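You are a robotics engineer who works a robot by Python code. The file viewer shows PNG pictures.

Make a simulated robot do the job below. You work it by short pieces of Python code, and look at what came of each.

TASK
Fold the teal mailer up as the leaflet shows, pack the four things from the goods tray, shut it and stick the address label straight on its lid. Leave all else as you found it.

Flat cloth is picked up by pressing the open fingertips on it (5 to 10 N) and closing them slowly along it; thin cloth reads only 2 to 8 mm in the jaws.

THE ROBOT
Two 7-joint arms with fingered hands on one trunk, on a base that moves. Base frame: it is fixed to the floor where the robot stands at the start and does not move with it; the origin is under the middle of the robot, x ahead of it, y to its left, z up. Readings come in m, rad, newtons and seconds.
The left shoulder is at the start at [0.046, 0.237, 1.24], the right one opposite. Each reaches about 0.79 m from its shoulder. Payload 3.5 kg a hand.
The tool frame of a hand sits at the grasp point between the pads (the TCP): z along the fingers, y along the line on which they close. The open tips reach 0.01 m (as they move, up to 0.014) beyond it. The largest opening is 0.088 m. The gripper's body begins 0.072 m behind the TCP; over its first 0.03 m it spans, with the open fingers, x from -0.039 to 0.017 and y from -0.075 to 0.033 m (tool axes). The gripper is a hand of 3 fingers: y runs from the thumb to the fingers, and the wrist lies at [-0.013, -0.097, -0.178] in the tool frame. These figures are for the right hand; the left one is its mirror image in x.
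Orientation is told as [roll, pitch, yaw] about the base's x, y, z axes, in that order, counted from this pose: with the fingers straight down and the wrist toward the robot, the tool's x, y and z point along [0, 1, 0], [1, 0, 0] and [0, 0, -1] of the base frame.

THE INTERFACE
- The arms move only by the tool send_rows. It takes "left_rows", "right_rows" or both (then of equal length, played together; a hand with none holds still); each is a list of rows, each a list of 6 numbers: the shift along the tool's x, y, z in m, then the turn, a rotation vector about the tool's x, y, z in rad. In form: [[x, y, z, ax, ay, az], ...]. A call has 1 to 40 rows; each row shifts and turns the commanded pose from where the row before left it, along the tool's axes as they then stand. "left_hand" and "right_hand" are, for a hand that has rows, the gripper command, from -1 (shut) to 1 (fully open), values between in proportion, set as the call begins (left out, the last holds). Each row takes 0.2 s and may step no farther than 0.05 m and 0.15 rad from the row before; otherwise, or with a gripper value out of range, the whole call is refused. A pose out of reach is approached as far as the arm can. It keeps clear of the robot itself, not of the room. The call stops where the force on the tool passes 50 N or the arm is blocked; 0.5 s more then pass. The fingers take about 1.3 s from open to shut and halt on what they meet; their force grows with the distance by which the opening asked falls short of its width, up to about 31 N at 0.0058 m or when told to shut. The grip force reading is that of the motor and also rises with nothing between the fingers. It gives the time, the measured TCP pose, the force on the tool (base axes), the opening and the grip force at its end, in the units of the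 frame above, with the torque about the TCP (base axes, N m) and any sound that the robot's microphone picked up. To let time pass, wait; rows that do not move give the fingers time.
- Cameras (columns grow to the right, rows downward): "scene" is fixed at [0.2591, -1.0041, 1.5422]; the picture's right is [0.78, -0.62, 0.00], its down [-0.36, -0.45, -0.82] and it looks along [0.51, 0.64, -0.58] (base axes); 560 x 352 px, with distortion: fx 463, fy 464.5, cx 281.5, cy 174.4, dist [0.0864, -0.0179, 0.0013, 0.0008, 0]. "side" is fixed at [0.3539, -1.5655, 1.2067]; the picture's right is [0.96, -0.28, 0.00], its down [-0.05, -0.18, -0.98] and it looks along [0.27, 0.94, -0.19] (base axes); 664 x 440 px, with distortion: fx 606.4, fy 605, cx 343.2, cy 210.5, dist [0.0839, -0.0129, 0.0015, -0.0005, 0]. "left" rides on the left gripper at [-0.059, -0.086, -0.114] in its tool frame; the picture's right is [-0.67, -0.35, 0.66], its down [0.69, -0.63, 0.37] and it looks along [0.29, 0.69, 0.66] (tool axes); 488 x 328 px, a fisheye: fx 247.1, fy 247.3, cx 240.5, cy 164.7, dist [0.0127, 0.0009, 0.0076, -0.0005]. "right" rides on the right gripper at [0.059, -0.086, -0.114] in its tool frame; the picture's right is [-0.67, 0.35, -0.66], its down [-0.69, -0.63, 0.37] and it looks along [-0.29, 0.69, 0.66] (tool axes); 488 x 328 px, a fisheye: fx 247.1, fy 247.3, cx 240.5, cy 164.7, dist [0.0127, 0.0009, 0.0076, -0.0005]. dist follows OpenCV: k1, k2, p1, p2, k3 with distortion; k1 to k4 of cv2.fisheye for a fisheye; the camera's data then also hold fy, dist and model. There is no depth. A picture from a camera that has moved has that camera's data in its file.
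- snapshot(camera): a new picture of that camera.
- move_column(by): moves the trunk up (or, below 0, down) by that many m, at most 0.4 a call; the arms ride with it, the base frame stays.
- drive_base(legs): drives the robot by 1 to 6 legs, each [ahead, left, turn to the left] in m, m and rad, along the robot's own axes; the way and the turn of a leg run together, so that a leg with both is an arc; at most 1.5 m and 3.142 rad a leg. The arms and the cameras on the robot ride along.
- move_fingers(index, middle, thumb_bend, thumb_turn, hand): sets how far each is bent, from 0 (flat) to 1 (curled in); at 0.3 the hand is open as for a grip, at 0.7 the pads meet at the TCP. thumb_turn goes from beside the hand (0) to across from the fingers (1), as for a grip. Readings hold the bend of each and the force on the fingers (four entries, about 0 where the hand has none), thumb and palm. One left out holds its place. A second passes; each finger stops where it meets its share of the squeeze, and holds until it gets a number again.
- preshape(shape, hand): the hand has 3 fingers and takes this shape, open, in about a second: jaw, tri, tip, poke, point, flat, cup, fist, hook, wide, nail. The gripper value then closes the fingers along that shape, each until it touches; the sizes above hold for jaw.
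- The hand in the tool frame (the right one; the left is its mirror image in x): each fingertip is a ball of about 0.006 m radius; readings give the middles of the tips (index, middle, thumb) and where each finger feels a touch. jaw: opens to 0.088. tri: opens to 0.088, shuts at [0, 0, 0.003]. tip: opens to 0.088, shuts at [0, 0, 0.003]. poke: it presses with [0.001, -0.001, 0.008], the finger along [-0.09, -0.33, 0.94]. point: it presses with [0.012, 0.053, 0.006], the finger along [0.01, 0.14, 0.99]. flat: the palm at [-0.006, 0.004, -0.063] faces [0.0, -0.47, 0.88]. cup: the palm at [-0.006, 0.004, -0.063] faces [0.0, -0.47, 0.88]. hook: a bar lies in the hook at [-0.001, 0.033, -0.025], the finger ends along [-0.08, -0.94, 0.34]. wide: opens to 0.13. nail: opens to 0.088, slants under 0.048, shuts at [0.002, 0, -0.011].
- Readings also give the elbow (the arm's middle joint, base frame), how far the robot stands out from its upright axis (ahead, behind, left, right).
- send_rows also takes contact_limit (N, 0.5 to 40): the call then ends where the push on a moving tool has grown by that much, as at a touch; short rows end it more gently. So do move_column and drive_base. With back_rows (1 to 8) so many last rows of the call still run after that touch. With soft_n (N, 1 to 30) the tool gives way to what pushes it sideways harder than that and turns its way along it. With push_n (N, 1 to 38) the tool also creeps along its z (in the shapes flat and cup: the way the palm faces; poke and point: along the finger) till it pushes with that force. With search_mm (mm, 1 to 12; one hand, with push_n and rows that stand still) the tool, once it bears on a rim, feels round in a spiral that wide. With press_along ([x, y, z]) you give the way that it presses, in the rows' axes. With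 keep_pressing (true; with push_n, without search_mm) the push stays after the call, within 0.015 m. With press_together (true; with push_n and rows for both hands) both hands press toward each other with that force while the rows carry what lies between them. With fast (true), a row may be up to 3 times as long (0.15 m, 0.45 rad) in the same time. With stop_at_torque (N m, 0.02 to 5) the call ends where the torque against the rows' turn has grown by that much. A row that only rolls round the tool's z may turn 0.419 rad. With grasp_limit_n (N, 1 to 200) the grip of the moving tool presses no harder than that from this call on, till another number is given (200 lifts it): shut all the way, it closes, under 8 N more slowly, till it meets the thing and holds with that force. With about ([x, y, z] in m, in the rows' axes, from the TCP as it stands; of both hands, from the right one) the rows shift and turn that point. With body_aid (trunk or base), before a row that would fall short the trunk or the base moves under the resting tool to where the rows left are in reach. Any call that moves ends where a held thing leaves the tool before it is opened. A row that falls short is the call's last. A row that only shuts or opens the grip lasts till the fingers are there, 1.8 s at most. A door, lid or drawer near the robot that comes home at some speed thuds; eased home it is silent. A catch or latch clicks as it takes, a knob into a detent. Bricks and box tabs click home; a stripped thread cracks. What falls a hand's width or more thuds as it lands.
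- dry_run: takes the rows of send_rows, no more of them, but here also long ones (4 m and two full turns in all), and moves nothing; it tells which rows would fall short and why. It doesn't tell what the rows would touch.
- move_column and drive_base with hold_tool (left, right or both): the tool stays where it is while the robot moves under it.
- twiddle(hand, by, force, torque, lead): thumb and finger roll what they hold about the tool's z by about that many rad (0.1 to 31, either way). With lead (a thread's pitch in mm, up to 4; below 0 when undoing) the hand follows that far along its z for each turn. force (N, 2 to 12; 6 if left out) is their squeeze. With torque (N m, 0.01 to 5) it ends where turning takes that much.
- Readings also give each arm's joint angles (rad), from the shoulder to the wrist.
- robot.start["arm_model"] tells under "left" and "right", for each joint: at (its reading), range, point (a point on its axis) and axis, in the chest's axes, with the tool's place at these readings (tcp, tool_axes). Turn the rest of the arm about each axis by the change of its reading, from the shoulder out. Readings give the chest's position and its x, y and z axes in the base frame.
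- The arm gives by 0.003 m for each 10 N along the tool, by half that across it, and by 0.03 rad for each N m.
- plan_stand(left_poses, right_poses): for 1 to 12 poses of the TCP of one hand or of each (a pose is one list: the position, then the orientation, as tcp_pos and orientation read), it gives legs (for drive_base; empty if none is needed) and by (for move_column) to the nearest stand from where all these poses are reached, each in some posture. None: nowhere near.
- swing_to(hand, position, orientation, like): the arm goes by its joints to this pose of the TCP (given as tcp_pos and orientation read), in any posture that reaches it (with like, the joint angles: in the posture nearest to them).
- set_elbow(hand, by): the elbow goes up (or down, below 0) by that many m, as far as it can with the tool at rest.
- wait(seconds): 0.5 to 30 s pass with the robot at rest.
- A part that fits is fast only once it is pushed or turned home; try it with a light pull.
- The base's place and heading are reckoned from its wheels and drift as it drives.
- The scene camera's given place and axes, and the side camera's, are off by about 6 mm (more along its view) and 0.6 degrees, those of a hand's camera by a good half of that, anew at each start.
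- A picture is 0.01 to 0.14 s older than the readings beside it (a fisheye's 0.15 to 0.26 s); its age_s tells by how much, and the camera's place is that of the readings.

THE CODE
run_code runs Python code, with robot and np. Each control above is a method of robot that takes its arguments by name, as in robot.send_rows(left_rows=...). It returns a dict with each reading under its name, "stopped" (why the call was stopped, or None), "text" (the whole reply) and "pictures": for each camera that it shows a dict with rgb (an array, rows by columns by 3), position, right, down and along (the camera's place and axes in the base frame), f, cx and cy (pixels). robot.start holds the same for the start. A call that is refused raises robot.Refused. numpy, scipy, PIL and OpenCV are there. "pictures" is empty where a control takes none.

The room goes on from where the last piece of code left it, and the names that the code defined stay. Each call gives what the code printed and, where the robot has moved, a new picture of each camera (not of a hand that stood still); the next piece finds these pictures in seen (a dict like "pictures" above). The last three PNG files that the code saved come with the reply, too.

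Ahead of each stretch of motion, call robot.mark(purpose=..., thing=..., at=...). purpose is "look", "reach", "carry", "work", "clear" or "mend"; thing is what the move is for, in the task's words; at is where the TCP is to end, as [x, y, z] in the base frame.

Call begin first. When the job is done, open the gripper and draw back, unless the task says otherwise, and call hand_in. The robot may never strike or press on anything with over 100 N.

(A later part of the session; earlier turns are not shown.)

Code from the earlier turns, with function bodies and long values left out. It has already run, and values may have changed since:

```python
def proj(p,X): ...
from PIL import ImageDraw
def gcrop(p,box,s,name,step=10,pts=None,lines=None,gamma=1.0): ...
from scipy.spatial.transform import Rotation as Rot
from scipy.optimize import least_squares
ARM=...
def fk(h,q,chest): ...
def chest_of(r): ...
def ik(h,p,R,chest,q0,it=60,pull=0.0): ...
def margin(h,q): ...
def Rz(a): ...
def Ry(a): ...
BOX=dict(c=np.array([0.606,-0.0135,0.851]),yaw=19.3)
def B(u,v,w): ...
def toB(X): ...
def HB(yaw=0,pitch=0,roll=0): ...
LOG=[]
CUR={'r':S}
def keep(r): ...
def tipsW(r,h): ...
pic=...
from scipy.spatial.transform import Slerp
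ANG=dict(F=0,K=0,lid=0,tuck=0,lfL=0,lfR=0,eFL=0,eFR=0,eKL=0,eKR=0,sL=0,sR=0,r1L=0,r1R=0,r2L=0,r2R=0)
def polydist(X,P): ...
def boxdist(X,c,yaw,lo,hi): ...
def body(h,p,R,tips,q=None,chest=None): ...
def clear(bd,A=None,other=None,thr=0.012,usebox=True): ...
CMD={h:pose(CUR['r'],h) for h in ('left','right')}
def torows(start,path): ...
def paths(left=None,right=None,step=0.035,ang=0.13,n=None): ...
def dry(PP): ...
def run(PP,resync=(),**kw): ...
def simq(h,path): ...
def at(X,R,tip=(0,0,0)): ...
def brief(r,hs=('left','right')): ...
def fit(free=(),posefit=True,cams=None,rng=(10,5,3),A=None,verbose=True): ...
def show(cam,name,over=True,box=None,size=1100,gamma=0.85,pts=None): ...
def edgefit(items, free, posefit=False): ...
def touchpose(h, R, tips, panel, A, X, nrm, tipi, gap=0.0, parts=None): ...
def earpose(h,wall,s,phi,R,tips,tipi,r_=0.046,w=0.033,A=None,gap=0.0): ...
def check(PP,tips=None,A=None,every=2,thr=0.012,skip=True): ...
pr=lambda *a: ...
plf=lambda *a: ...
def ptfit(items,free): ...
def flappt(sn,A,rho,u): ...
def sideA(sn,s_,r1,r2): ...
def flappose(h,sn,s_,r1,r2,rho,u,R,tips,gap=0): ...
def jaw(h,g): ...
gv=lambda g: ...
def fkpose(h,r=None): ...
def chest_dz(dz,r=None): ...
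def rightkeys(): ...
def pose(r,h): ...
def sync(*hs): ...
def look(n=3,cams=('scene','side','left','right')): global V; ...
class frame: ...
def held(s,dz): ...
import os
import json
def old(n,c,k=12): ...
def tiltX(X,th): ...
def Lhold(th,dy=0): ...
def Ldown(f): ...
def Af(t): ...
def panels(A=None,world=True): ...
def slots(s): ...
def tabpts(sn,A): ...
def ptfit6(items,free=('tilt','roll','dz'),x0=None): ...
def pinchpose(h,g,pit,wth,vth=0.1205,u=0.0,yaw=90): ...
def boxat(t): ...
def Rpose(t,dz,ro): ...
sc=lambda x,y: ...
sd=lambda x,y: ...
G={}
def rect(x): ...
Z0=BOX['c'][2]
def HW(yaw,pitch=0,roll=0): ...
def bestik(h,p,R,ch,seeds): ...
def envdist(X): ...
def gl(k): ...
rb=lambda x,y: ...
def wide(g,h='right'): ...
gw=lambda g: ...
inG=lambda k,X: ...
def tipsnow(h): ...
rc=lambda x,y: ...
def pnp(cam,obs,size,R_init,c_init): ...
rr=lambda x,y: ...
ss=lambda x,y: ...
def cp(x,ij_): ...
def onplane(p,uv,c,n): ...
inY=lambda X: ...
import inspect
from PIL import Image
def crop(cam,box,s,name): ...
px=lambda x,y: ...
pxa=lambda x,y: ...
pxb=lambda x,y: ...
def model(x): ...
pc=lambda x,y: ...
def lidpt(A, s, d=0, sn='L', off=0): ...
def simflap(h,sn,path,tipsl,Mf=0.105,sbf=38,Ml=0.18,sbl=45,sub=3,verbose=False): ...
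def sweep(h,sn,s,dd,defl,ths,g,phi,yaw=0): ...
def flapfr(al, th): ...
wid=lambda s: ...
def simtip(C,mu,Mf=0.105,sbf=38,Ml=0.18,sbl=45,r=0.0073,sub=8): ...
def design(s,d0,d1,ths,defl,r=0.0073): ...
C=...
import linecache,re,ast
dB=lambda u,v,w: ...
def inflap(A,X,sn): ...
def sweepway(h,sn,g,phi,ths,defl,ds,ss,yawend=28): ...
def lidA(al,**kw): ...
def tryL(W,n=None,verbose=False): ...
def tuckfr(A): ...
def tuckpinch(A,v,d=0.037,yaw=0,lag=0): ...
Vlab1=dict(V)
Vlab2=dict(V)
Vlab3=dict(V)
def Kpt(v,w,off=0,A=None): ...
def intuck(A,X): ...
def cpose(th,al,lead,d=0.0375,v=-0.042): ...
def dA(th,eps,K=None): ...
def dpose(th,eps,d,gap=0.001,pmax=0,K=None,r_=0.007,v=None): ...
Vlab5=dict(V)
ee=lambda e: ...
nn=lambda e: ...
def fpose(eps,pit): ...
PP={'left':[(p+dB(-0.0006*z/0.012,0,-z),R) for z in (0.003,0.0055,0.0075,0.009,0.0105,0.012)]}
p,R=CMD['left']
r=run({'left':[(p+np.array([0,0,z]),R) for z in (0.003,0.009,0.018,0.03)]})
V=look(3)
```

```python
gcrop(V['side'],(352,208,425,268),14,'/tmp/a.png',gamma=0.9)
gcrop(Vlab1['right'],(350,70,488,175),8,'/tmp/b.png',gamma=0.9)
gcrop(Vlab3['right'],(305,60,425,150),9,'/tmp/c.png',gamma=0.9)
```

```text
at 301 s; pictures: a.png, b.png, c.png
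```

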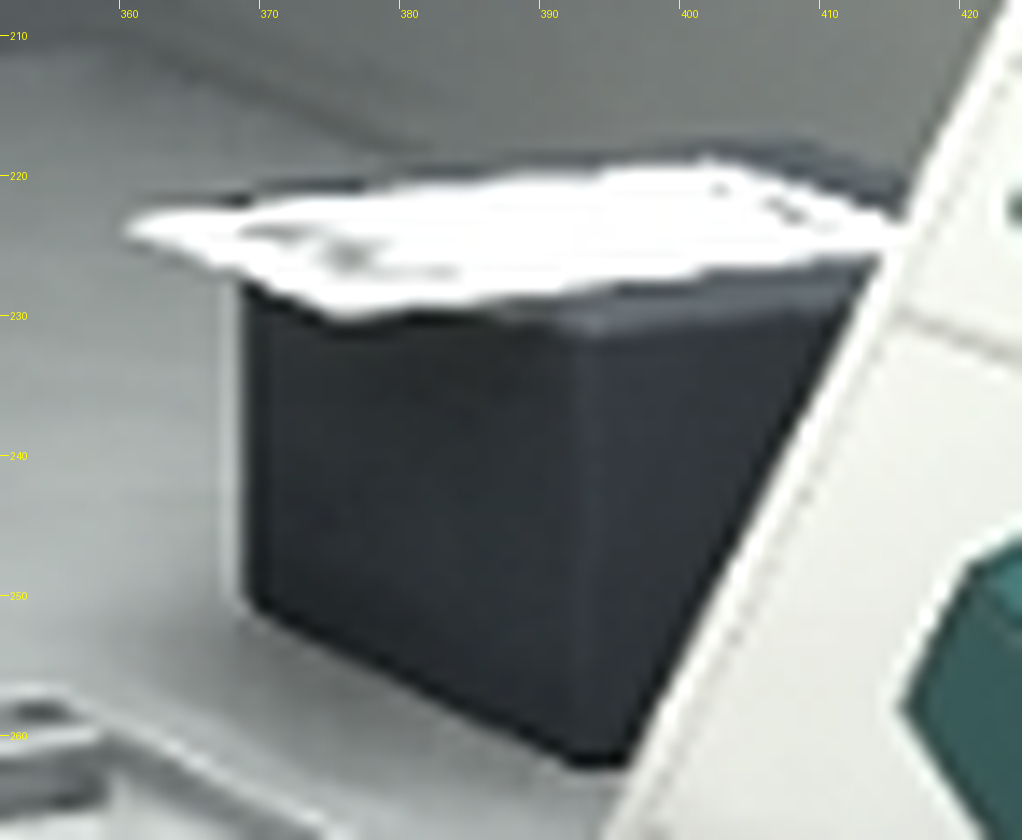

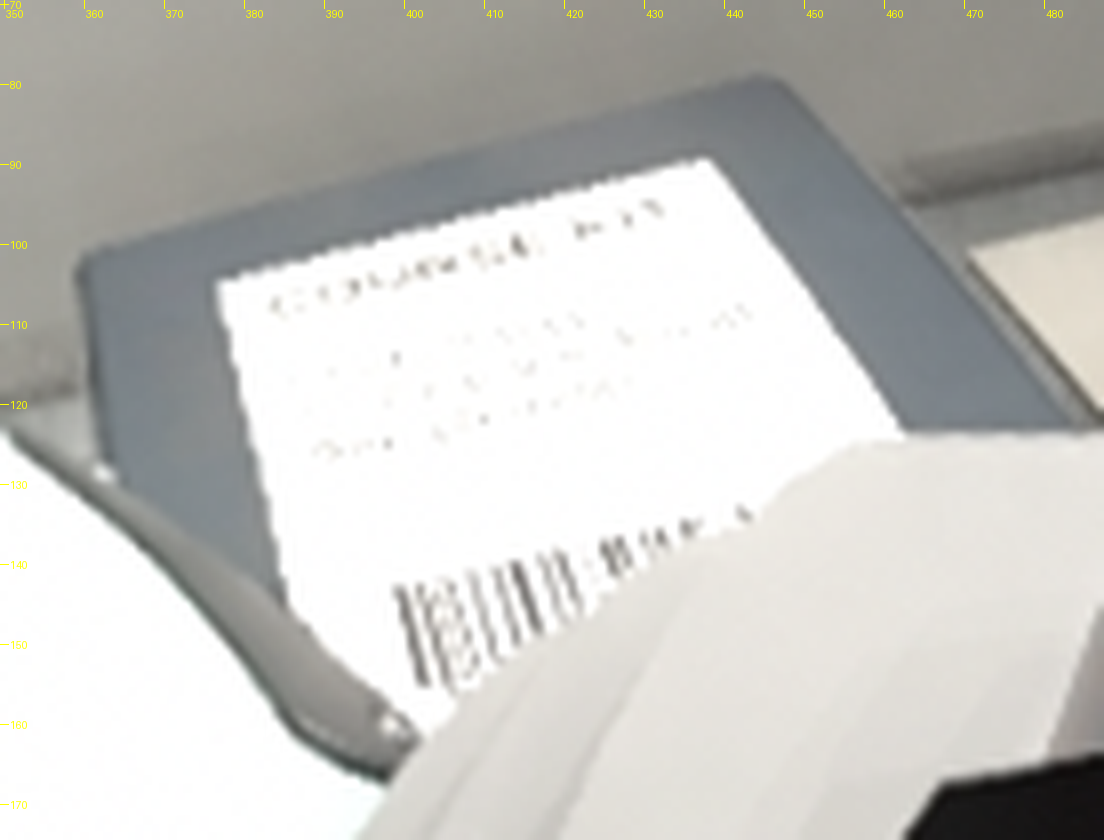

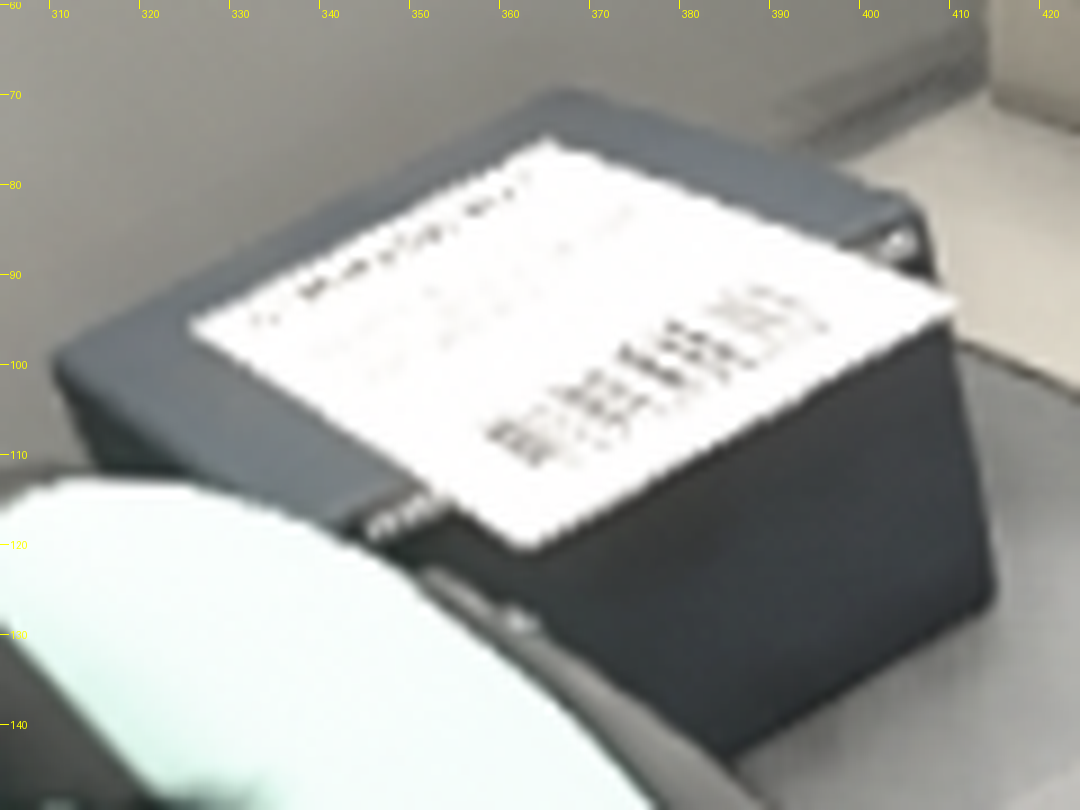

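```python
def cp(box,s): return lambda x,y:np.array([x/s+box[0]-.5,y/s+box[1]-.5])
views={'sc':(V['scene'],cp((250,130),12)),'sd':(V['side'],cp((352,208),14)),'l5':(Vlab5['left'],cp((365,20),8.5)),'r2':(Vlab2['right'],cp((335,50),8.5)),'r1':(Vlab1['right'],cp((350,70),8)),'r3':(Vlab3['right'],cp((305,60),9))}
# corners: FL,FR,BR,BL
LO={'sc':{0:(88,414),1:(380,580),2:(773,325),3:(490,182)},'sd':{0:(118,229),1:(340,320),3:(715,158)},'l5':{0:(735,786),1:(997,455),2:(456,201),3:(209,466)},
    'r2':{0:(606,523),1:(984,302),2:(535,149),3:(205,316)},'r1':{2:(708,158),3:(216,283)},'r3':{0:(527,551),1:(962,302),2:(547,138),3:(187,325)}}
def labX(x): return np.array([[-1,1,0],[-1,-1,0],[1,-1,0],[1,1,0]])*np.r_[x[4:6]/2,0]@(Rz(x[3])@Ry(x[6])).T+x[:3]
def fl(x,keys): return np.concatenate([proj(views[k][0],labX(x)[i])[0]-views[k][1](*q) for k in keys for i,q in LO[k].items()])
for keys in (list(LO),['r1','r2','r3','sc','sd'],['sc','sd'],['r1','r2','r3','l5']):
    s_=least_squares(fl,[0.83,-0.29,0.92,6,0.11,0.07,0],args=(keys,)); print(keys,s_.x.round(4),np.abs(s_.fun).max().round(1),np.sqrt(np.mean(s_.fun**2)).round(2))
s_=least_squares(fl,[0.83,-0.29,0.92,6,0.11,0.07,0],args=(list(LO),)); LAB=s_.x; print(s_.fun.round(1)); print(labX(LAB).round(4))
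inL=lambda X:((np.array(X)-LAB[:3])@Rz(LAB[3])*1000).round(1)
def tri2(obs):
    f=lambda X:np.concatenate([proj(views[k][0],X)[0]-views[k][1](*q) for k,q in obs.items()]); s=least_squares(f,LAB[:3]); return inL(s.x),np.abs(s.fun).max().round(1)
print('top FL',tri2({'sc':(145,322),'l5':(495,772),'r2':(368,522)}),'top FR',tri2({'sc':(575,550),'l5':(880,300),'r2':(912,210),'sd':(590,328),'r3':(912,197)}))
print('top BL',tri2({'sc':(510,112),'l5':(45,498),'r2':(58,346),'r3':(50,360)}),'top BR',tri2({'sc':(928,325),'l5':(410,112),'r2':(532,100),'r3':(565,87)}))
print('bot FL',tri2({'sc':(160,607),'l5':(541,1003),'r2':(510,875),'sd':(248,608)}),'bot FR',tri2({'sc':(568,838),'r2':(965,598),'sd':(585,770),'r3':(997,600)}))
print('bar L',tri2({'l5':(568,765),'r2':(445,522),'r3':(372,540)}),'bar R',tri2({'sc':(510,558),'l5':(900,350),'r2':(918,242)}))
```

```text
['sc', 'sd', 'l5', 'r2', 'r1', 'r3'] [ 0.8425 -0.2869  0.9151  8.2779  0.1139  0.0772 -1.0205] 2.3 0.92
['r1', 'r2', 'r3', 'sc', 'sd'] [ 0.8408 -0.2865  0.9153  8.0247  0.1134  0.0768 -1.1157] 1.8 0.77
['sc', 'sd'] [ 0.8427 -0.2846  0.9155  8.274   0.115   0.0788 -1.1434] 0.3 0.14
['r1', 'r2', 'r3', 'l5'] [ 0.8454 -0.2882  0.913   8.6793  0.1141  0.078  -1.3387] 2.3 0.95
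[ 1.1  0.7  0.5  0.2  0.3  0.7  0.3  0.8  0.6  0.3  0.2  0.3  0.5  0.4
  0.2  1.5  0.9  1.5  1.1  1.2  1.   1.2 -0.6 -1.8 -1.2 -1.9 -2.3 -1.3
 -1.5 -1.1  0.3 -0.6 -0.1 -0.1  0.1  0.5  0.8  0.6  0.4  0.2  0.6  0.3]
[[ 0.7806 -0.2569  0.9141]
 [ 0.7917 -0.3333  0.9141]
 [ 0.9044 -0.3169  0.9161]
 [ 0.8933 -0.2405  0.9161]]
top FL (array([-23. ,  57.5,  -4.5]), np.float64(1.2)) top FR (array([-22.9, -58.2,  -1.8]), np.float64(1.9))
top BL (array([85.3, 57.8, -3.3]), np.float64(1.7)) top BR (array([ 83.1, -58.9,  -1.6]), np.float64(2.1))
bot FL (array([-25.4,  53.7, -72.4]), np.float64(3.6)) bot FR (array([-24.8, -57.6, -73.9]), np.float64(1.5))
bar L (array([-29.5,  48.5,  -5.9]), np.float64(1.6)) bar R (array([-31.3, -51.2,  -3.5]), np.float64(1.6))
at 301 s; pictures: none, as the robot has not moved
```

```python
LAB=np.array([0.8420,-0.2862,0.9150,8.2,0.114,0.0775,-1.0])
V=look(3); ANG.update(K=88.5,lid=92.5,tuck=89,F=89); fit(free=('K',),rng=(5,3))
r=CUR['r']; ch=chest_of(r); sync('left')
def Rup(yaw,tilt):   # thumb on top, tool z pointing ahead and 'tilt' below the horizontal
    return Rz(yaw)@Ry(tilt)@np.array([[0,0,1],[-1,0,0],[0,-1,0.]])
print(np.linalg.det(Rup(0,0)),Rup(0,0).round(2))
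Pk=LAB[:3]+Rz(LAB[3])@np.array([-0.057+0.011,0,-0.0008])
Pb_=B(-0.044,0,0.085)
rng=np.random.default_rng(0); seeds=[np.array(r['right_joint angles'])]+[rng.uniform(*ARM['right']['rng'].T) for _ in range(14)]
def allik(p,R):
    out=[]
    for q0 in seeds:
        q,e=ik('right',p,R,ch,q0,it=120,pull=0.05)
        if e<0.001 and not any(np.abs(q-o).max()<0.5 for o in out): out.append(q)
    return [(q.round(2).tolist(),round(float(margin('right',q)),2),fk('right',q,ch)[2][3].round(2).tolist()) for q in out]
for nm,Rk,Rp_ in (('below',HW(8.2,-60,0),HB(0,-52,0)),('top10',Rup(8.2,10),Rup(BOX['yaw'],24)),('top30',Rup(8.2,30),Rup(BOX['yaw'],38))):
    print(nm,'pick',*allik(Pk,Rk),sep='\n   '); print(nm,'place',*allik(Pb_,Rp_),sep='\n   ')
```

```text
fit [ 0.6076 -0.0173  0.8407] 8.09 {'K': (np.float64(87.4), np.float64(0.2))} n [('scene', 66), ('side', 272), ('left', 173), ('right', 79)] rms 0.51
1.0 [[ 0.  0.  1.]
 [-1.  0.  0.]
 [ 0. -1.  0.]]
below
   pick
   ([0.25, 0.31, 0.01, 1.61, -0.61, -0.1, 0.96], 0.71, [0.32, -0.39, 0.9])
   ([1.37, -0.39, 2.13, 1.64, -2.81, 1.54, 0.62], 0.01, [0.45, -0.13, 1.05])
   ([1.54, -0.26, 2.43, 1.63, 1.16, -1.71, -1.71], 0.14, [0.48, -0.14, 1.09])
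   ([0.58, 1.0, -0.93, 1.63, -0.81, -0.96, 2.43], 0.57, [0.4, -0.51, 1.03])
   ([0.48, -0.28, 0.75, 1.63, -2.16, 0.69, 1.45], 0.12, [0.34, -0.22, 0.91])
   ([1.52, 0.93, -2.38, 1.63, -0.05, -1.76, -2.96], 0.04, [0.52, -0.43, 1.18])
   ([0.25, 0.4, -0.08, 1.61, 2.05, 0.18, -1.76], 0.8, [0.32, -0.41, 0.9])
   ([0.26, 0.16, 0.17, 1.61, -2.27, 0.14, 2.36], 0.56, [0.31, -0.35, 0.89])
below
   place
   ([0.26, 0.19, -1.03, 2.05, -0.76, -1.45, 1.58], 0.47, [0.29, -0.33, 0.88])
   ([-0.13, -0.13, -0.77, 2.03, 1.58, 0.82, -2.38], 0.27, [0.17, -0.26, 0.88])
top10
   pick
   ([0.54, 0.01, 0.34, 1.74, 0.54, -1.67, -2.83], 0.17, [0.38, -0.28, 0.91])
   ([0.82, 1.08, -0.9, 1.75, -2.84, 1.13, 0.69], 0.02, [0.44, -0.51, 1.08])
   ([1.89, -0.25, 2.47, 1.75, 2.28, 1.07, -1.97], 0.1, [0.48, -0.11, 1.19])
   ([1.62, 1.15, -2.05, 1.76, -2.8, 0.71, 1.57], 0.06, [0.5, -0.47, 1.23])
top10
   place
   ([1.06, 0.36, -1.15, 2.06, 2.76, 2.42, 0.66], 0.11, [0.5, -0.3, 1.02])
   ([0.27, -0.37, -0.59, 2.02, 0.35, -2.4, -1.85], 0.03, [0.27, -0.17, 0.91])
   ([2.73, -0.25, -2.5, 2.03, -2.5, 0.24, -2.99], 0.01, [0.34, -0.05, 1.36])
top30
   pick
   ([0.89, -0.16, 0.7, 1.56, 0.37, -2.12, -2.87], 0.14, [0.44, -0.21, 0.97])
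   ([0.84, 0.9, -0.62, 1.56, -2.75, 1.66, 0.11], 0.12, [0.46, -0.47, 1.06])
   ([2.0, -0.1, 2.54, 1.56, 1.57, 0.96, -1.48], 0.03, [0.5, -0.14, 1.23])
   ([1.36, 1.14, -1.49, 1.58, -2.17, 1.09, 0.58], 0.69, [0.49, -0.48, 1.19])
   ([1.95, 0.94, -2.44, 1.56, -1.57, 0.47, 0.84], 0.12, [0.52, -0.4, 1.29])
top30
   place
   ([2.68, -0.14, -2.57, 1.93, -2.74, -0.14, -2.68], 0.0, [0.37, -0.07, 1.37])
at 301 s; pictures: none, as the robot has not moved
```

```python
_env2=envdist
def envdist(X):
    D=_env2(X); c=np.r_[LAB[:2],Z0]
    D['disp']=boxdist(X,c,LAB[3],(-0.025,-0.059,0),(0.086,0.059,0.073)); D['bar']=boxdist(X,c,LAB[3],(-0.032,-0.051,0.067),(-0.024,0.051,0.073))
    if LABON: D['label']=polydist(X,labX(LAB))
    t=G['tray']; D['tray']=boxdist(X,np.r_[t[:2],Z0],t[3],(-t[4]/2,-t[5]/2,0),(t[4]/2,t[5]/2,0.016)); D.pop('rim')
    return D
LABON=True
Rk=HW(LAB[3],-60,0); dL=lambda x,y,z: Rz(LAB[3])@np.array([x,y,z],float)
Xk=LAB[:3]+dL(-0.057+0.013,0,-0.001); Pk,_=at(Xk,Rk,(-0.001,0,0.003)); print(toB(Pk))
pR,RR=CMD['right']; pL,RL=CMD['left']
sl=Slerp([0,1],Rot.from_matrix([RR,Rk])); S=lambda t:sl(t).as_matrix()
WR=[(pR+dB(0.004,-0.035,0.010),RR),(B(0.115,-0.145,0.085),S(0.18)),(B(0.095,-0.215,0.10),S(0.55)),(Pk+dL(-0.055,0.02,0.012),S(0.93)),(Pk+dL(-0.032,0,0),Rk)]
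WL=[(B(-0.03,-0.01,0.128),HB(-25,0,0)),(B(0.015,0.06,0.135),HB(-65,-8,0)),(B(0.04,0.075,0.13),HB(-90,-8,0))]
PP=paths(left=WL,right=WR,step=0.035,ang=0.125); print(len(PP['left']))
check(PP,tips={'left':jaw('left',0.04),'right':wide(0.04)},every=1,thr=0.022); dry(PP)
print([q.round(2).tolist() for q,e in simq('right',PP['right'])[::3]])
check({'right':PP['right']+[(Pk,Rk)]},tips={'right':wide(0.022)},every=100,thr=0.03)
for pit in (-52,-75):
    Rp_=HB(0,pit,0); ext=[(Pk,Rk),(Pk+dL(-0.03,0,0.04),Rk),(B(0.02,-0.15,0.13),Rp_),(B(-0.044,0,0.12),Rp_),(B(-0.044,0,0.085),Rp_)]
    print(pit,robot.dry_run(right_rows=torows(CMD['right'],PP['right']+ext),left_rows=torows(CMD['left'],PP['left']+[PP['left'][-1]]*5))['text'])
```

```text
[ 0.14755755 -0.29833284  0.07480391]
15
0 left m0.53 e0.000 
0 right m0.71 e0.000 thumb2~K:14 thumb2~lid:15 thumb2~eKR:16 thumb2~lfR:18 thumb2~sR:18 thumb2~r2R:21 thumb1~K:22 thumb2~r1R:22
1 left m0.52 e0.000 
1 right m0.78 e0.000 thumb2~K:14 thumb2~eKR:14 thumb2~lid:17 thumb2~sR:17 thumb2~lfR:19 thumb2~r1R:21
2 left m0.48 e0.000 
2 right m0.87 e0.000 
3 left m0.45 e0.000 
3 right m0.97 e0.000 
4 left m0.43 e0.000 
4 right m0.87 e0.000 
5 left m0.43 e0.000 
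5 right m0.79 e0.000 
6 left m0.43 e0.000 
6 right m0.72 e0.000 
7 left m0.46 e0.000 
7 right m0.66 e0.000 
8 left m0.50 e0.000 
8 right m0.61 e0.000 
9 left m0.54 e0.000 
9 right m0.59 e0.000 
10 left m0.60 e0.000 
10 right m0.57 e0.000 
11 left m0.68 e0.000 
11 right m0.57 e0.000 
12 left m0.76 e0.000 
12 right m0.59 e0.000 
13 left m0.85 e0.000 
13 right m0.62 e0.000 
14 left m0.75 e0.000 
14 right m0.71 e0.000 index3~label:17 middle3~label:17 wrist~tray:22
every row is in reach
left fingertips at the last pose, as now bent (base frame): [[0.635, 0.035, 0.972], [0.649, 0.037, 0.972], [0.632, 0.091, 0.965]]
right fingertips at the last pose, as now bent (base frame): [[0.783, -0.289, 0.944], [0.786, -0.303, 0.945], [0.749, -0.299, 0.882]]
[[1.33, 0.83, -1.86, 1.19, 0.66, 0.74, 1.82], [1.17, 1.12, -1.53, 1.55, 0.86, 0.3, 1.47], [0.51, 1.02, -0.6, 1.8, 0.83, -0.31, 1.13], [0.26, 0.79, -0.29, 1.93, 0.39, -0.5, 1.11], [0.13, 0.53, -0.14, 1.93, -0.08, -0.41, 0.96]]
0  (still) left middle3~lid:28 index3~lid:29
0 right m0.71 e0.000 thumb2~K:22 thumb2~eKR:22 thumb2~lid:22 thumb1~K:25 thumb1~eKR:25 thumb2~lfR:25 thumb2~sR:25 thumb1~sR:27 thumb1~lid:28 thumb2~r1R:29 thumb2~r2R:29
15  (still) left middle3~lid:28 index3~lid:29
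15 right m0.70 e0.000 thumb2~label:7 index3~label:8 middle3~label:8 index3~bar:9 middle3~bar:9 index3~disp:12 middle3~disp:12 fore~tray:17 thumb2~bar:17 wrist~tray:21 middle2~label:23 thumb2~disp:23 fore~table:24 index2~label:24 middle2~bar:24 index2~bar:25 middle2~disp:26 thumb1~label:26 index2~disp:27
-52 every row is in reach
left fingertips at the last pose, as now bent (base frame): [[0.635, 0.035, 0.972], [0.649, 0.037, 0.972], [0.632, 0.091, 0.965]]
right fingertips at the last pose, as now bent (base frame): [[0.588, -0.015, 0.953], [0.591, -0.029, 0.953], [0.545, -0.026, 0.896]]
-75 every row is in reach
left fingertips at the last pose, as now bent (base frame): [[0.635, 0.035, 0.972], [0.649, 0.037, 0.972], [0.632, 0.091, 0.965]]
right fingertips at the last pose, as now bent (base frame): [[0.577, -0.017, 0.96], [0.579, -0.03, 0.961], [0.559, -0.024, 0.89]]
at 301 s; pictures: scene, side
```

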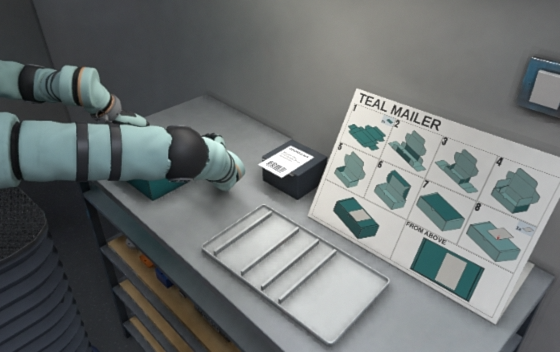

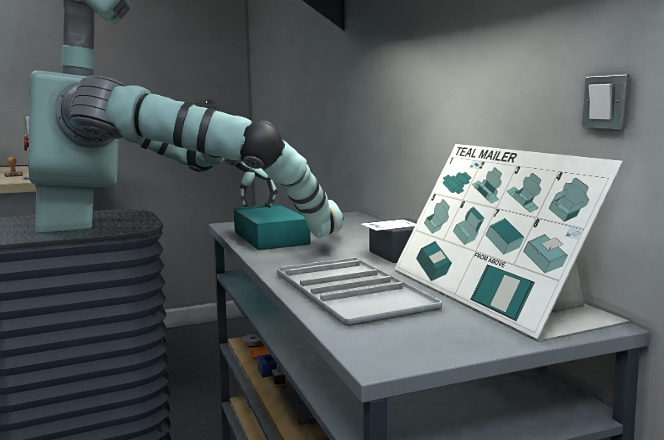

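```python
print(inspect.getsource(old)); 
idx=[i for i,x in enumerate(LOG) if abs(x['t']-283.4)<0.05]; print(idx)
def drawsph(pic,bds,box,s,name):
    im=gcrop(pic,box,s,name); d=ImageDraw.Draw(im)
    for X,rr,nn_ in bds:
        for x,r_,n_ in zip(X,rr,nn_):
            if n_ in('wrist','fore','cam','flange'):
                u,v=proj(pic,x)[0]; u2,v2=proj(pic,x+np.array([0,0,r_]))[0]; q=np.hypot(u2-u,v2-v)*s; cx,cy=(u-box[0]+.5)*s,(v-box[1]+.5)*s
                d.ellipse([cx-q,cy-q,cx+q,cy+q],outline=(255,0,0))
    im.save(name)
ro=LOG[idx[0]]; pic=C('side',ro['pictures']['side']) if 'model' in ro['pictures']['side'] else None
print(ro['pictures']['side'].keys())
bds=[body(h,*pose(ro,h),ro[h+'_fingertips'],np.array(ro[h+'_joint angles']),chest_of(ro)) for h in ('left','right')]
drawsph(pic,bds,(190,100,370,260),6,'/tmp/a.png')
```

```text
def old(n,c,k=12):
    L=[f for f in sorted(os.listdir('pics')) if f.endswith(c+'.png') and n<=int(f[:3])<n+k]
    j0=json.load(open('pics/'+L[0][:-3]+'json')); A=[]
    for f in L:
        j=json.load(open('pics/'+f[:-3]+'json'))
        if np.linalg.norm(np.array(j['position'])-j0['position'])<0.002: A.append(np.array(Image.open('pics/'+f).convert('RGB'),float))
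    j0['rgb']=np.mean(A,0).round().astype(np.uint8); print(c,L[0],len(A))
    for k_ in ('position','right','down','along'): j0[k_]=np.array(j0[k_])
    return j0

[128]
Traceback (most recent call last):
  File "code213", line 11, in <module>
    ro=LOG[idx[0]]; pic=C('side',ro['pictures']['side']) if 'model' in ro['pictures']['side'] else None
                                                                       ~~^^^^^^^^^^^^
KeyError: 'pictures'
at 301 s; pictures: none, as the robot has not moved
```

```python
L=[f for f in sorted(os.listdir('pics')) if f.endswith('side.json')]
print(json.load(open('pics/'+L[-1])).keys(), L[-3:])
ro=LOG[128]; pl,Rl_=pose(ro,'left'); camp=pl+Rl_@np.array([-0.059,-0.086,-0.114])
cand=[f for f in sorted(os.listdir('pics')) if f.endswith('left.json') and np.linalg.norm(np.array(json.load(open('pics/'+f))['position'])-camp)<0.006]; print(cand)
n=int(cand[0].split('_')[0]) if cand[0].split('_')[0].isdigit() else int(cand[0][:3])
f=[f for f in L if int(re.match(r'\d+',f).group())>=n][0]; print(f)
pic=dict(V['side']); pic['rgb']=np.array(Image.open('pics/'+f[:-4]+'png').convert('RGB'))
bds=[body(h,*pose(ro,h),ro[h+'_fingertips'],np.array(ro[h+'_joint angles']),chest_of(ro)) for h in ('left','right')]
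drawsph(pic,bds,(190,100,370,260),6,'/tmp/a.png')
```

```text
dict_keys(['position', 'right', 'down', 'along', 'f', 'cx', 'cy', 'fy', 'dist', 'model', 'age_s']) ['991_side.json', '992_side.json', '993_side.json']
['2118_left.json', '2119_left.json', '2120_left.json', '2124_left.json', '2126_left.json']
2124_side.json
at 301 s; pictures: a.png
```

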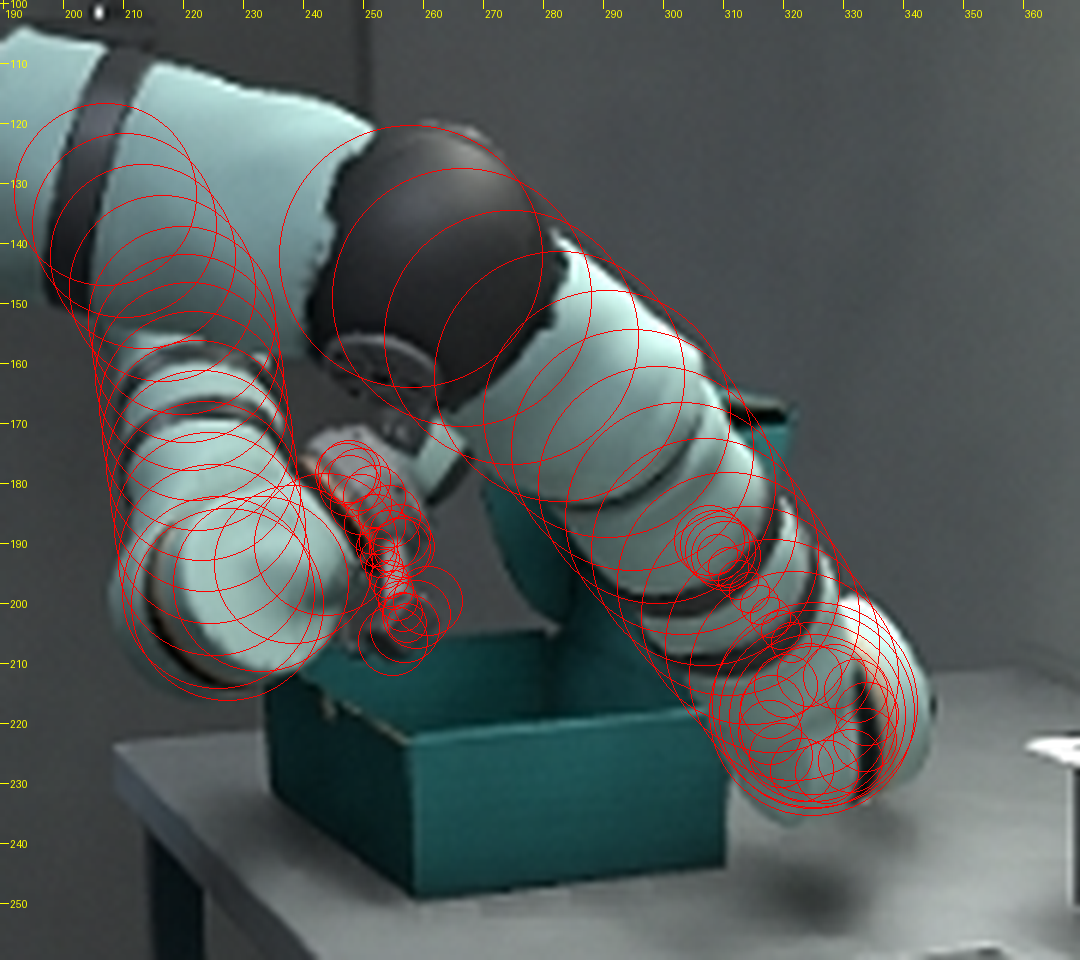

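```python
Rk=HW(LAB[3],-57,0); Pk,_=at(Xk,Rk,(-0.001,0,0.003))
sl=Slerp([0,1],Rot.from_matrix([RR,Rk])); S=lambda t:sl(t).as_matrix()
WR=[(pR+dB(0.004,-0.035,0.010),RR),(B(0.115,-0.145,0.085),S(0.18)),(B(0.095,-0.215,0.10),S(0.55)),(Pk+dL(-0.055,0.02,0.014),S(0.93)),(Pk+dL(-0.032,0,0),Rk)]
PP=paths(left=WL,right=WR,step=0.035,ang=0.125)
robot.mark(purpose='reach',thing='address label on its dispenser',at=[float(x) for x in Pk])
r=run(PP,right_hand=gw(0.022),left_hand=gv(0.04))
V=look(3)
LL=np.r_[labX(LAB),labX(LAB)[:1]]
gcrop(V['right'],(100,80,400,328),3.6,'/tmp/a.png',step=20,lines=[LL]); gcrop(V['side'],(280,170,430,290),7,'/tmp/b.png',lines=[LL]); show('left','/tmp/c.png',box=(0,0,488,328))
print(inL(tipsW(CUR['r'],'right')))
r=CUR['r']; print(clear(body('right',*pose(r,'right'),r['right_fingertips'],np.array(r['right_joint angles']),chest_of(r)),None,None,0.04))
```

```text
t 304.4 stopped: None
  left box [ 38.5  76.7 131.8] err [-1.5  1.7  1.8] 0.3 Fbox [-1.1 -0.4 -0.4] open 0.0402 ff [0.0, 0.0, 0.0, 0.1, 0.1, 0.0] q [0.969, 0.648, -0.553, 1.576, 2.049, -1.625, -0.267] elb [0.389, 0.3282, 1.0467]
    tips box [[33.9, 50.1, 132.3], [47.8, 49.8, 131.2], [39.2, 102.8, 125.8]] bend [0.52, 0.52, 0.5, 1.0]
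  right box [ 116.7 -299.6   74.7] err [ 1.1 -1.2 -0.2] 0.5 Fbox [-0.4 -0.5  0.1] open 0.0235 ff [0.0, 0.0, 0.0, 0.1, 0.1, 0.0] q [0.154, 0.382, -0.035, 1.768, -0.398, -0.243, 0.894] elb [0.2882, -0.4116, 0.8988]
    tips box [[128.0, -294.8, 86.4], [128.5, -308.8, 87.1], [108.7, -298.8, 59.1]] bend [0.61, 0.6, 0.59, 1.0]
/tmp/c.png left (0, 0, 488, 328) 2.254
[[-66.1   4.6  12.1]
 [-65.7  -9.4  12.8]
 [-85.5   0.6 -15.2]]
index3~label:10 middle3~label:10 middle2~label:24 index2~label:25 thumb2~label:26 index3~bar:31 middle3~bar:31 wrist~tray:32 fore~tray:35 index3~disp:37 middle3~disp:37 middle2~bar:38
at 304 s; pictures: scene, right, left, side, a.png, b.png, c.png
```

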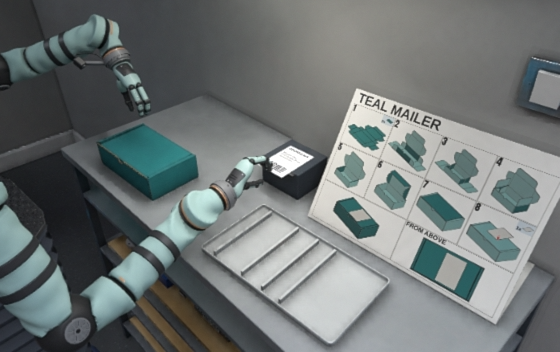

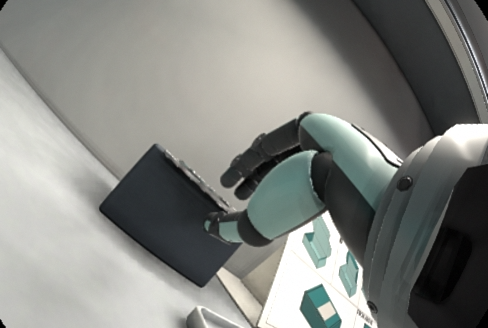

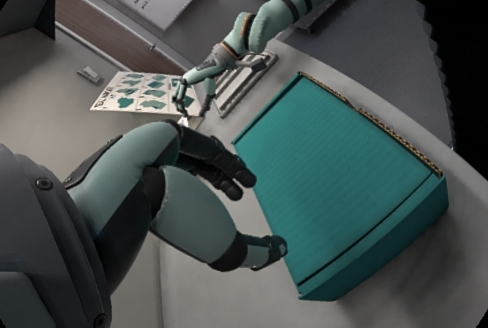

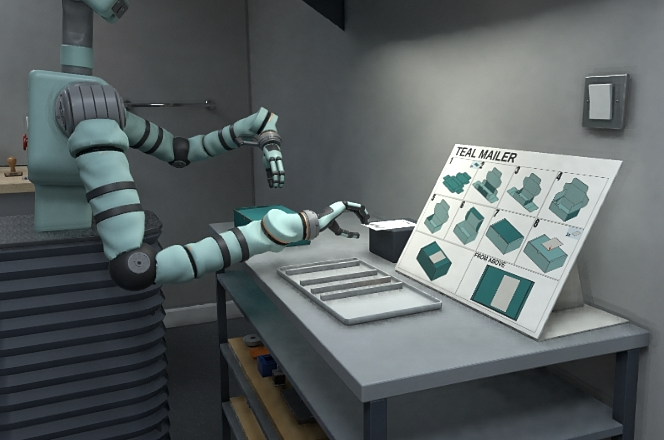

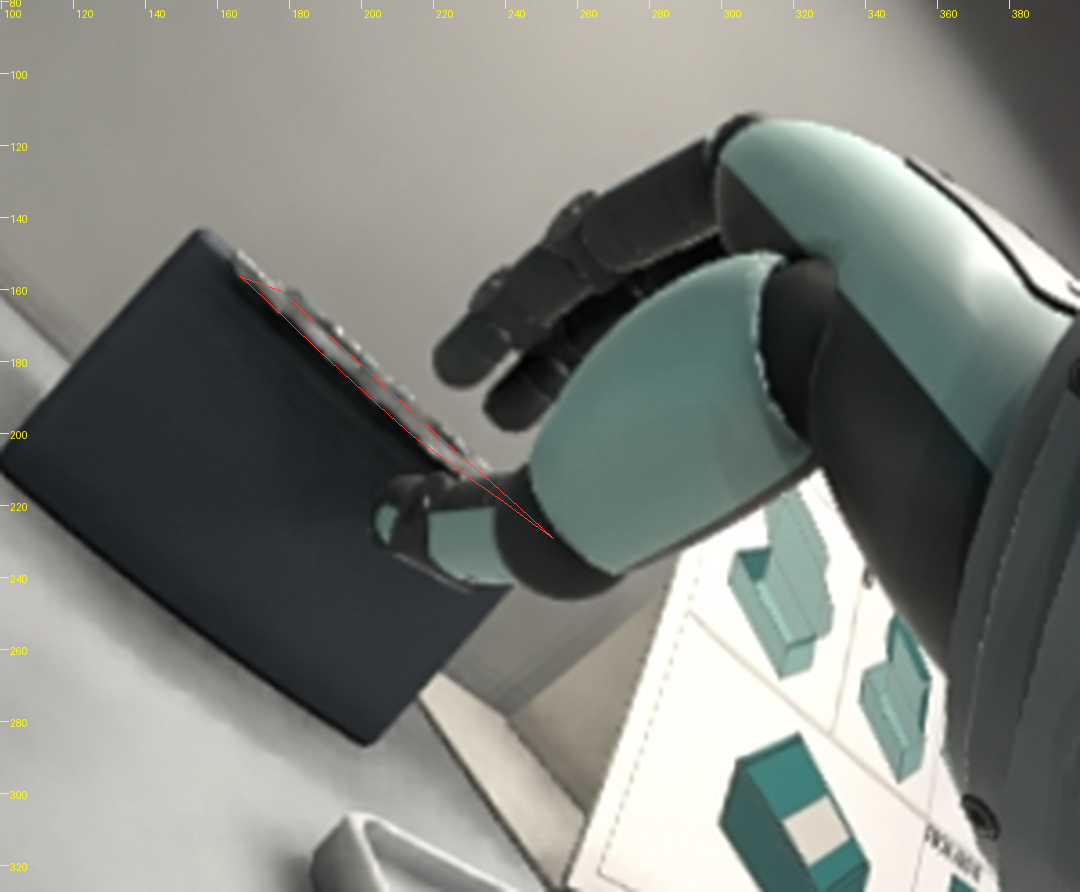

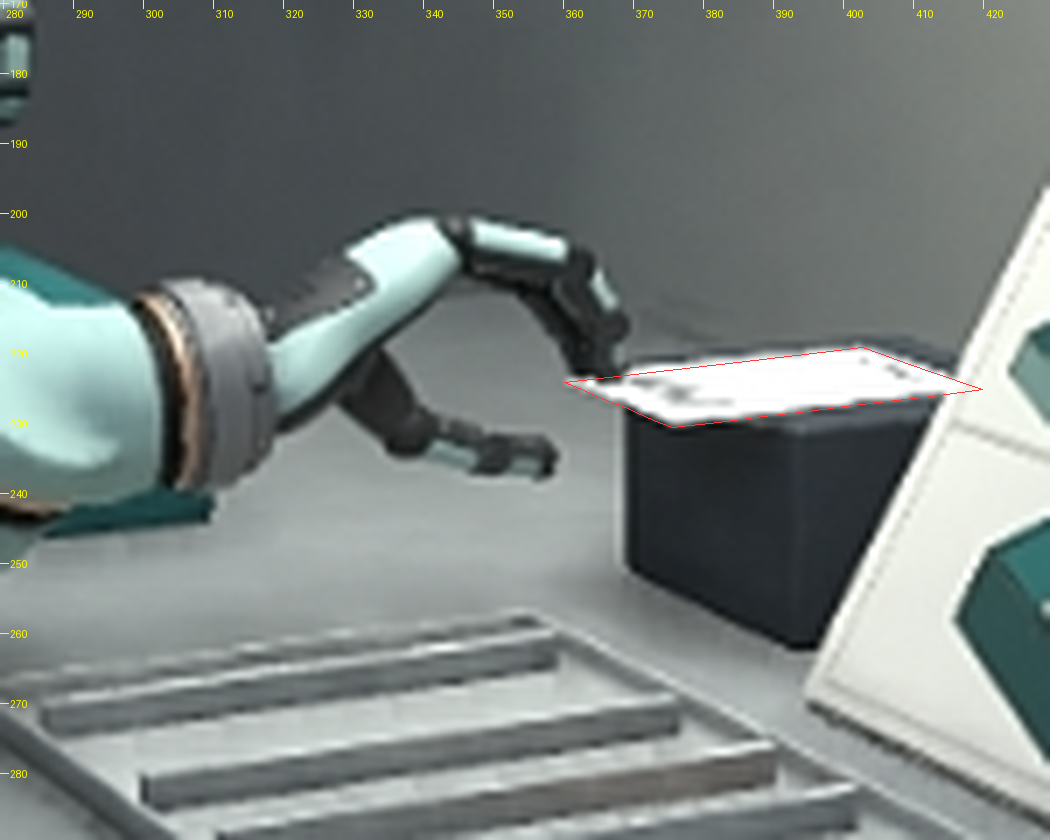

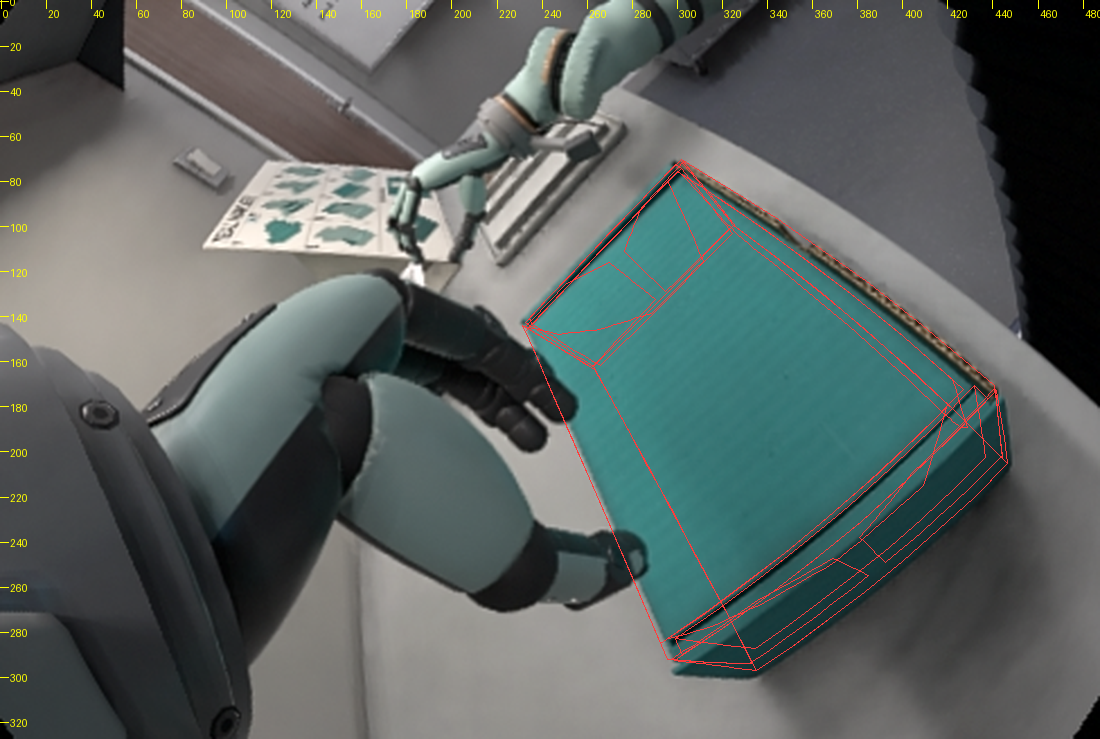

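```python
r=CUR['r']; err=pose(r,'right')[0]-CMD['right'][0]
Xk=np.r_[(LAB[:3]+dL(-0.057+0.0135,0,0))[:2],0.9149]; Pk,_=at(Xk,Rk,(-0.001,0,0.003)); p0=CMD['right'][0]; Pc=Pk-0.6*err
PP={'right':[(p0+(Pc-p0)*s,Rk) for s in (0.25,0.6,0.88,1.0)]}
r=run(PP); print(inL(tipsW(r,'right')))
r=keep(robot.send_rows(right_rows=[[0]*6]*3,right_hand=-1,grasp_limit_n=15)); brief(r,('right',)); print(inL(tipsW(r,'right')),r['right_grip_force'],r['right_ft_torque'])
V=look(3)
gcrop(V['right'],(100,80,400,328),3.6,'/tmp/a.png',step=20); gcrop(V['side'],(330,190,430,270),10,'/tmp/b.png',lines=[LL]); gcrop(V['scene'],(235,130,335,205),10,'/tmp/c.png',lines=[LL])
```

```text
t 305.6 stopped: None
  right box [ 147.4 -297.9   76.6] err [-0.1 -0.3  0.7] 0.5 Fbox [-0.  -0.8  0.2] open 0.0235 ff [0.0, 0.0, 0.1, 0.0, 0.0, 0.0] q [0.248, 0.374, -0.035, 1.662, -0.4, -0.225, 0.883] elb [0.3206, -0.4001, 0.9045]
    tips box [[158.6, -293.0, 88.3], [159.1, -307.0, 89.0], [139.3, -297.1, 61.0]] bend [0.61, 0.6, 0.59, 1.0]
[[-35.5   6.3  14. ]
 [-35.1  -7.7  14.7]
 [-54.8   2.3 -13.3]]
t 307.6 stopped: None
  right box [ 147.  -297.9   78.4] err [-0.4 -0.3  2.5] 0.6 Fbox [-0.1 -1.5  2.6] open 0.0024 ff [10.8, 8.1, 0.1, 0.0, 15.7, 0.1] q [0.248, 0.367, -0.028, 1.66, -0.41, -0.213, 0.878] elb [0.3179, -0.3969, 0.9017]
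    tips box [[151.2, -291.4, 81.2], [153.3, -306.6, 82.3], [145.1, -296.6, 72.3]] bend [0.71, 0.69, 0.69, 1.0]
  > right_touch: [[0.0077, 0.0018, 0.0049], [-0.0123, 0.0046, 0.0094], [0.0009, -0.0067, -0.0079]]
[[-43.    8.    6.9]
 [-40.9  -7.2   8. ]
 [-49.    2.7  -2. ]] 15.5 [0.05, -0.31, -0.04]
at 308 s; pictures: scene, right, side, a.png, b.png, c.png
```

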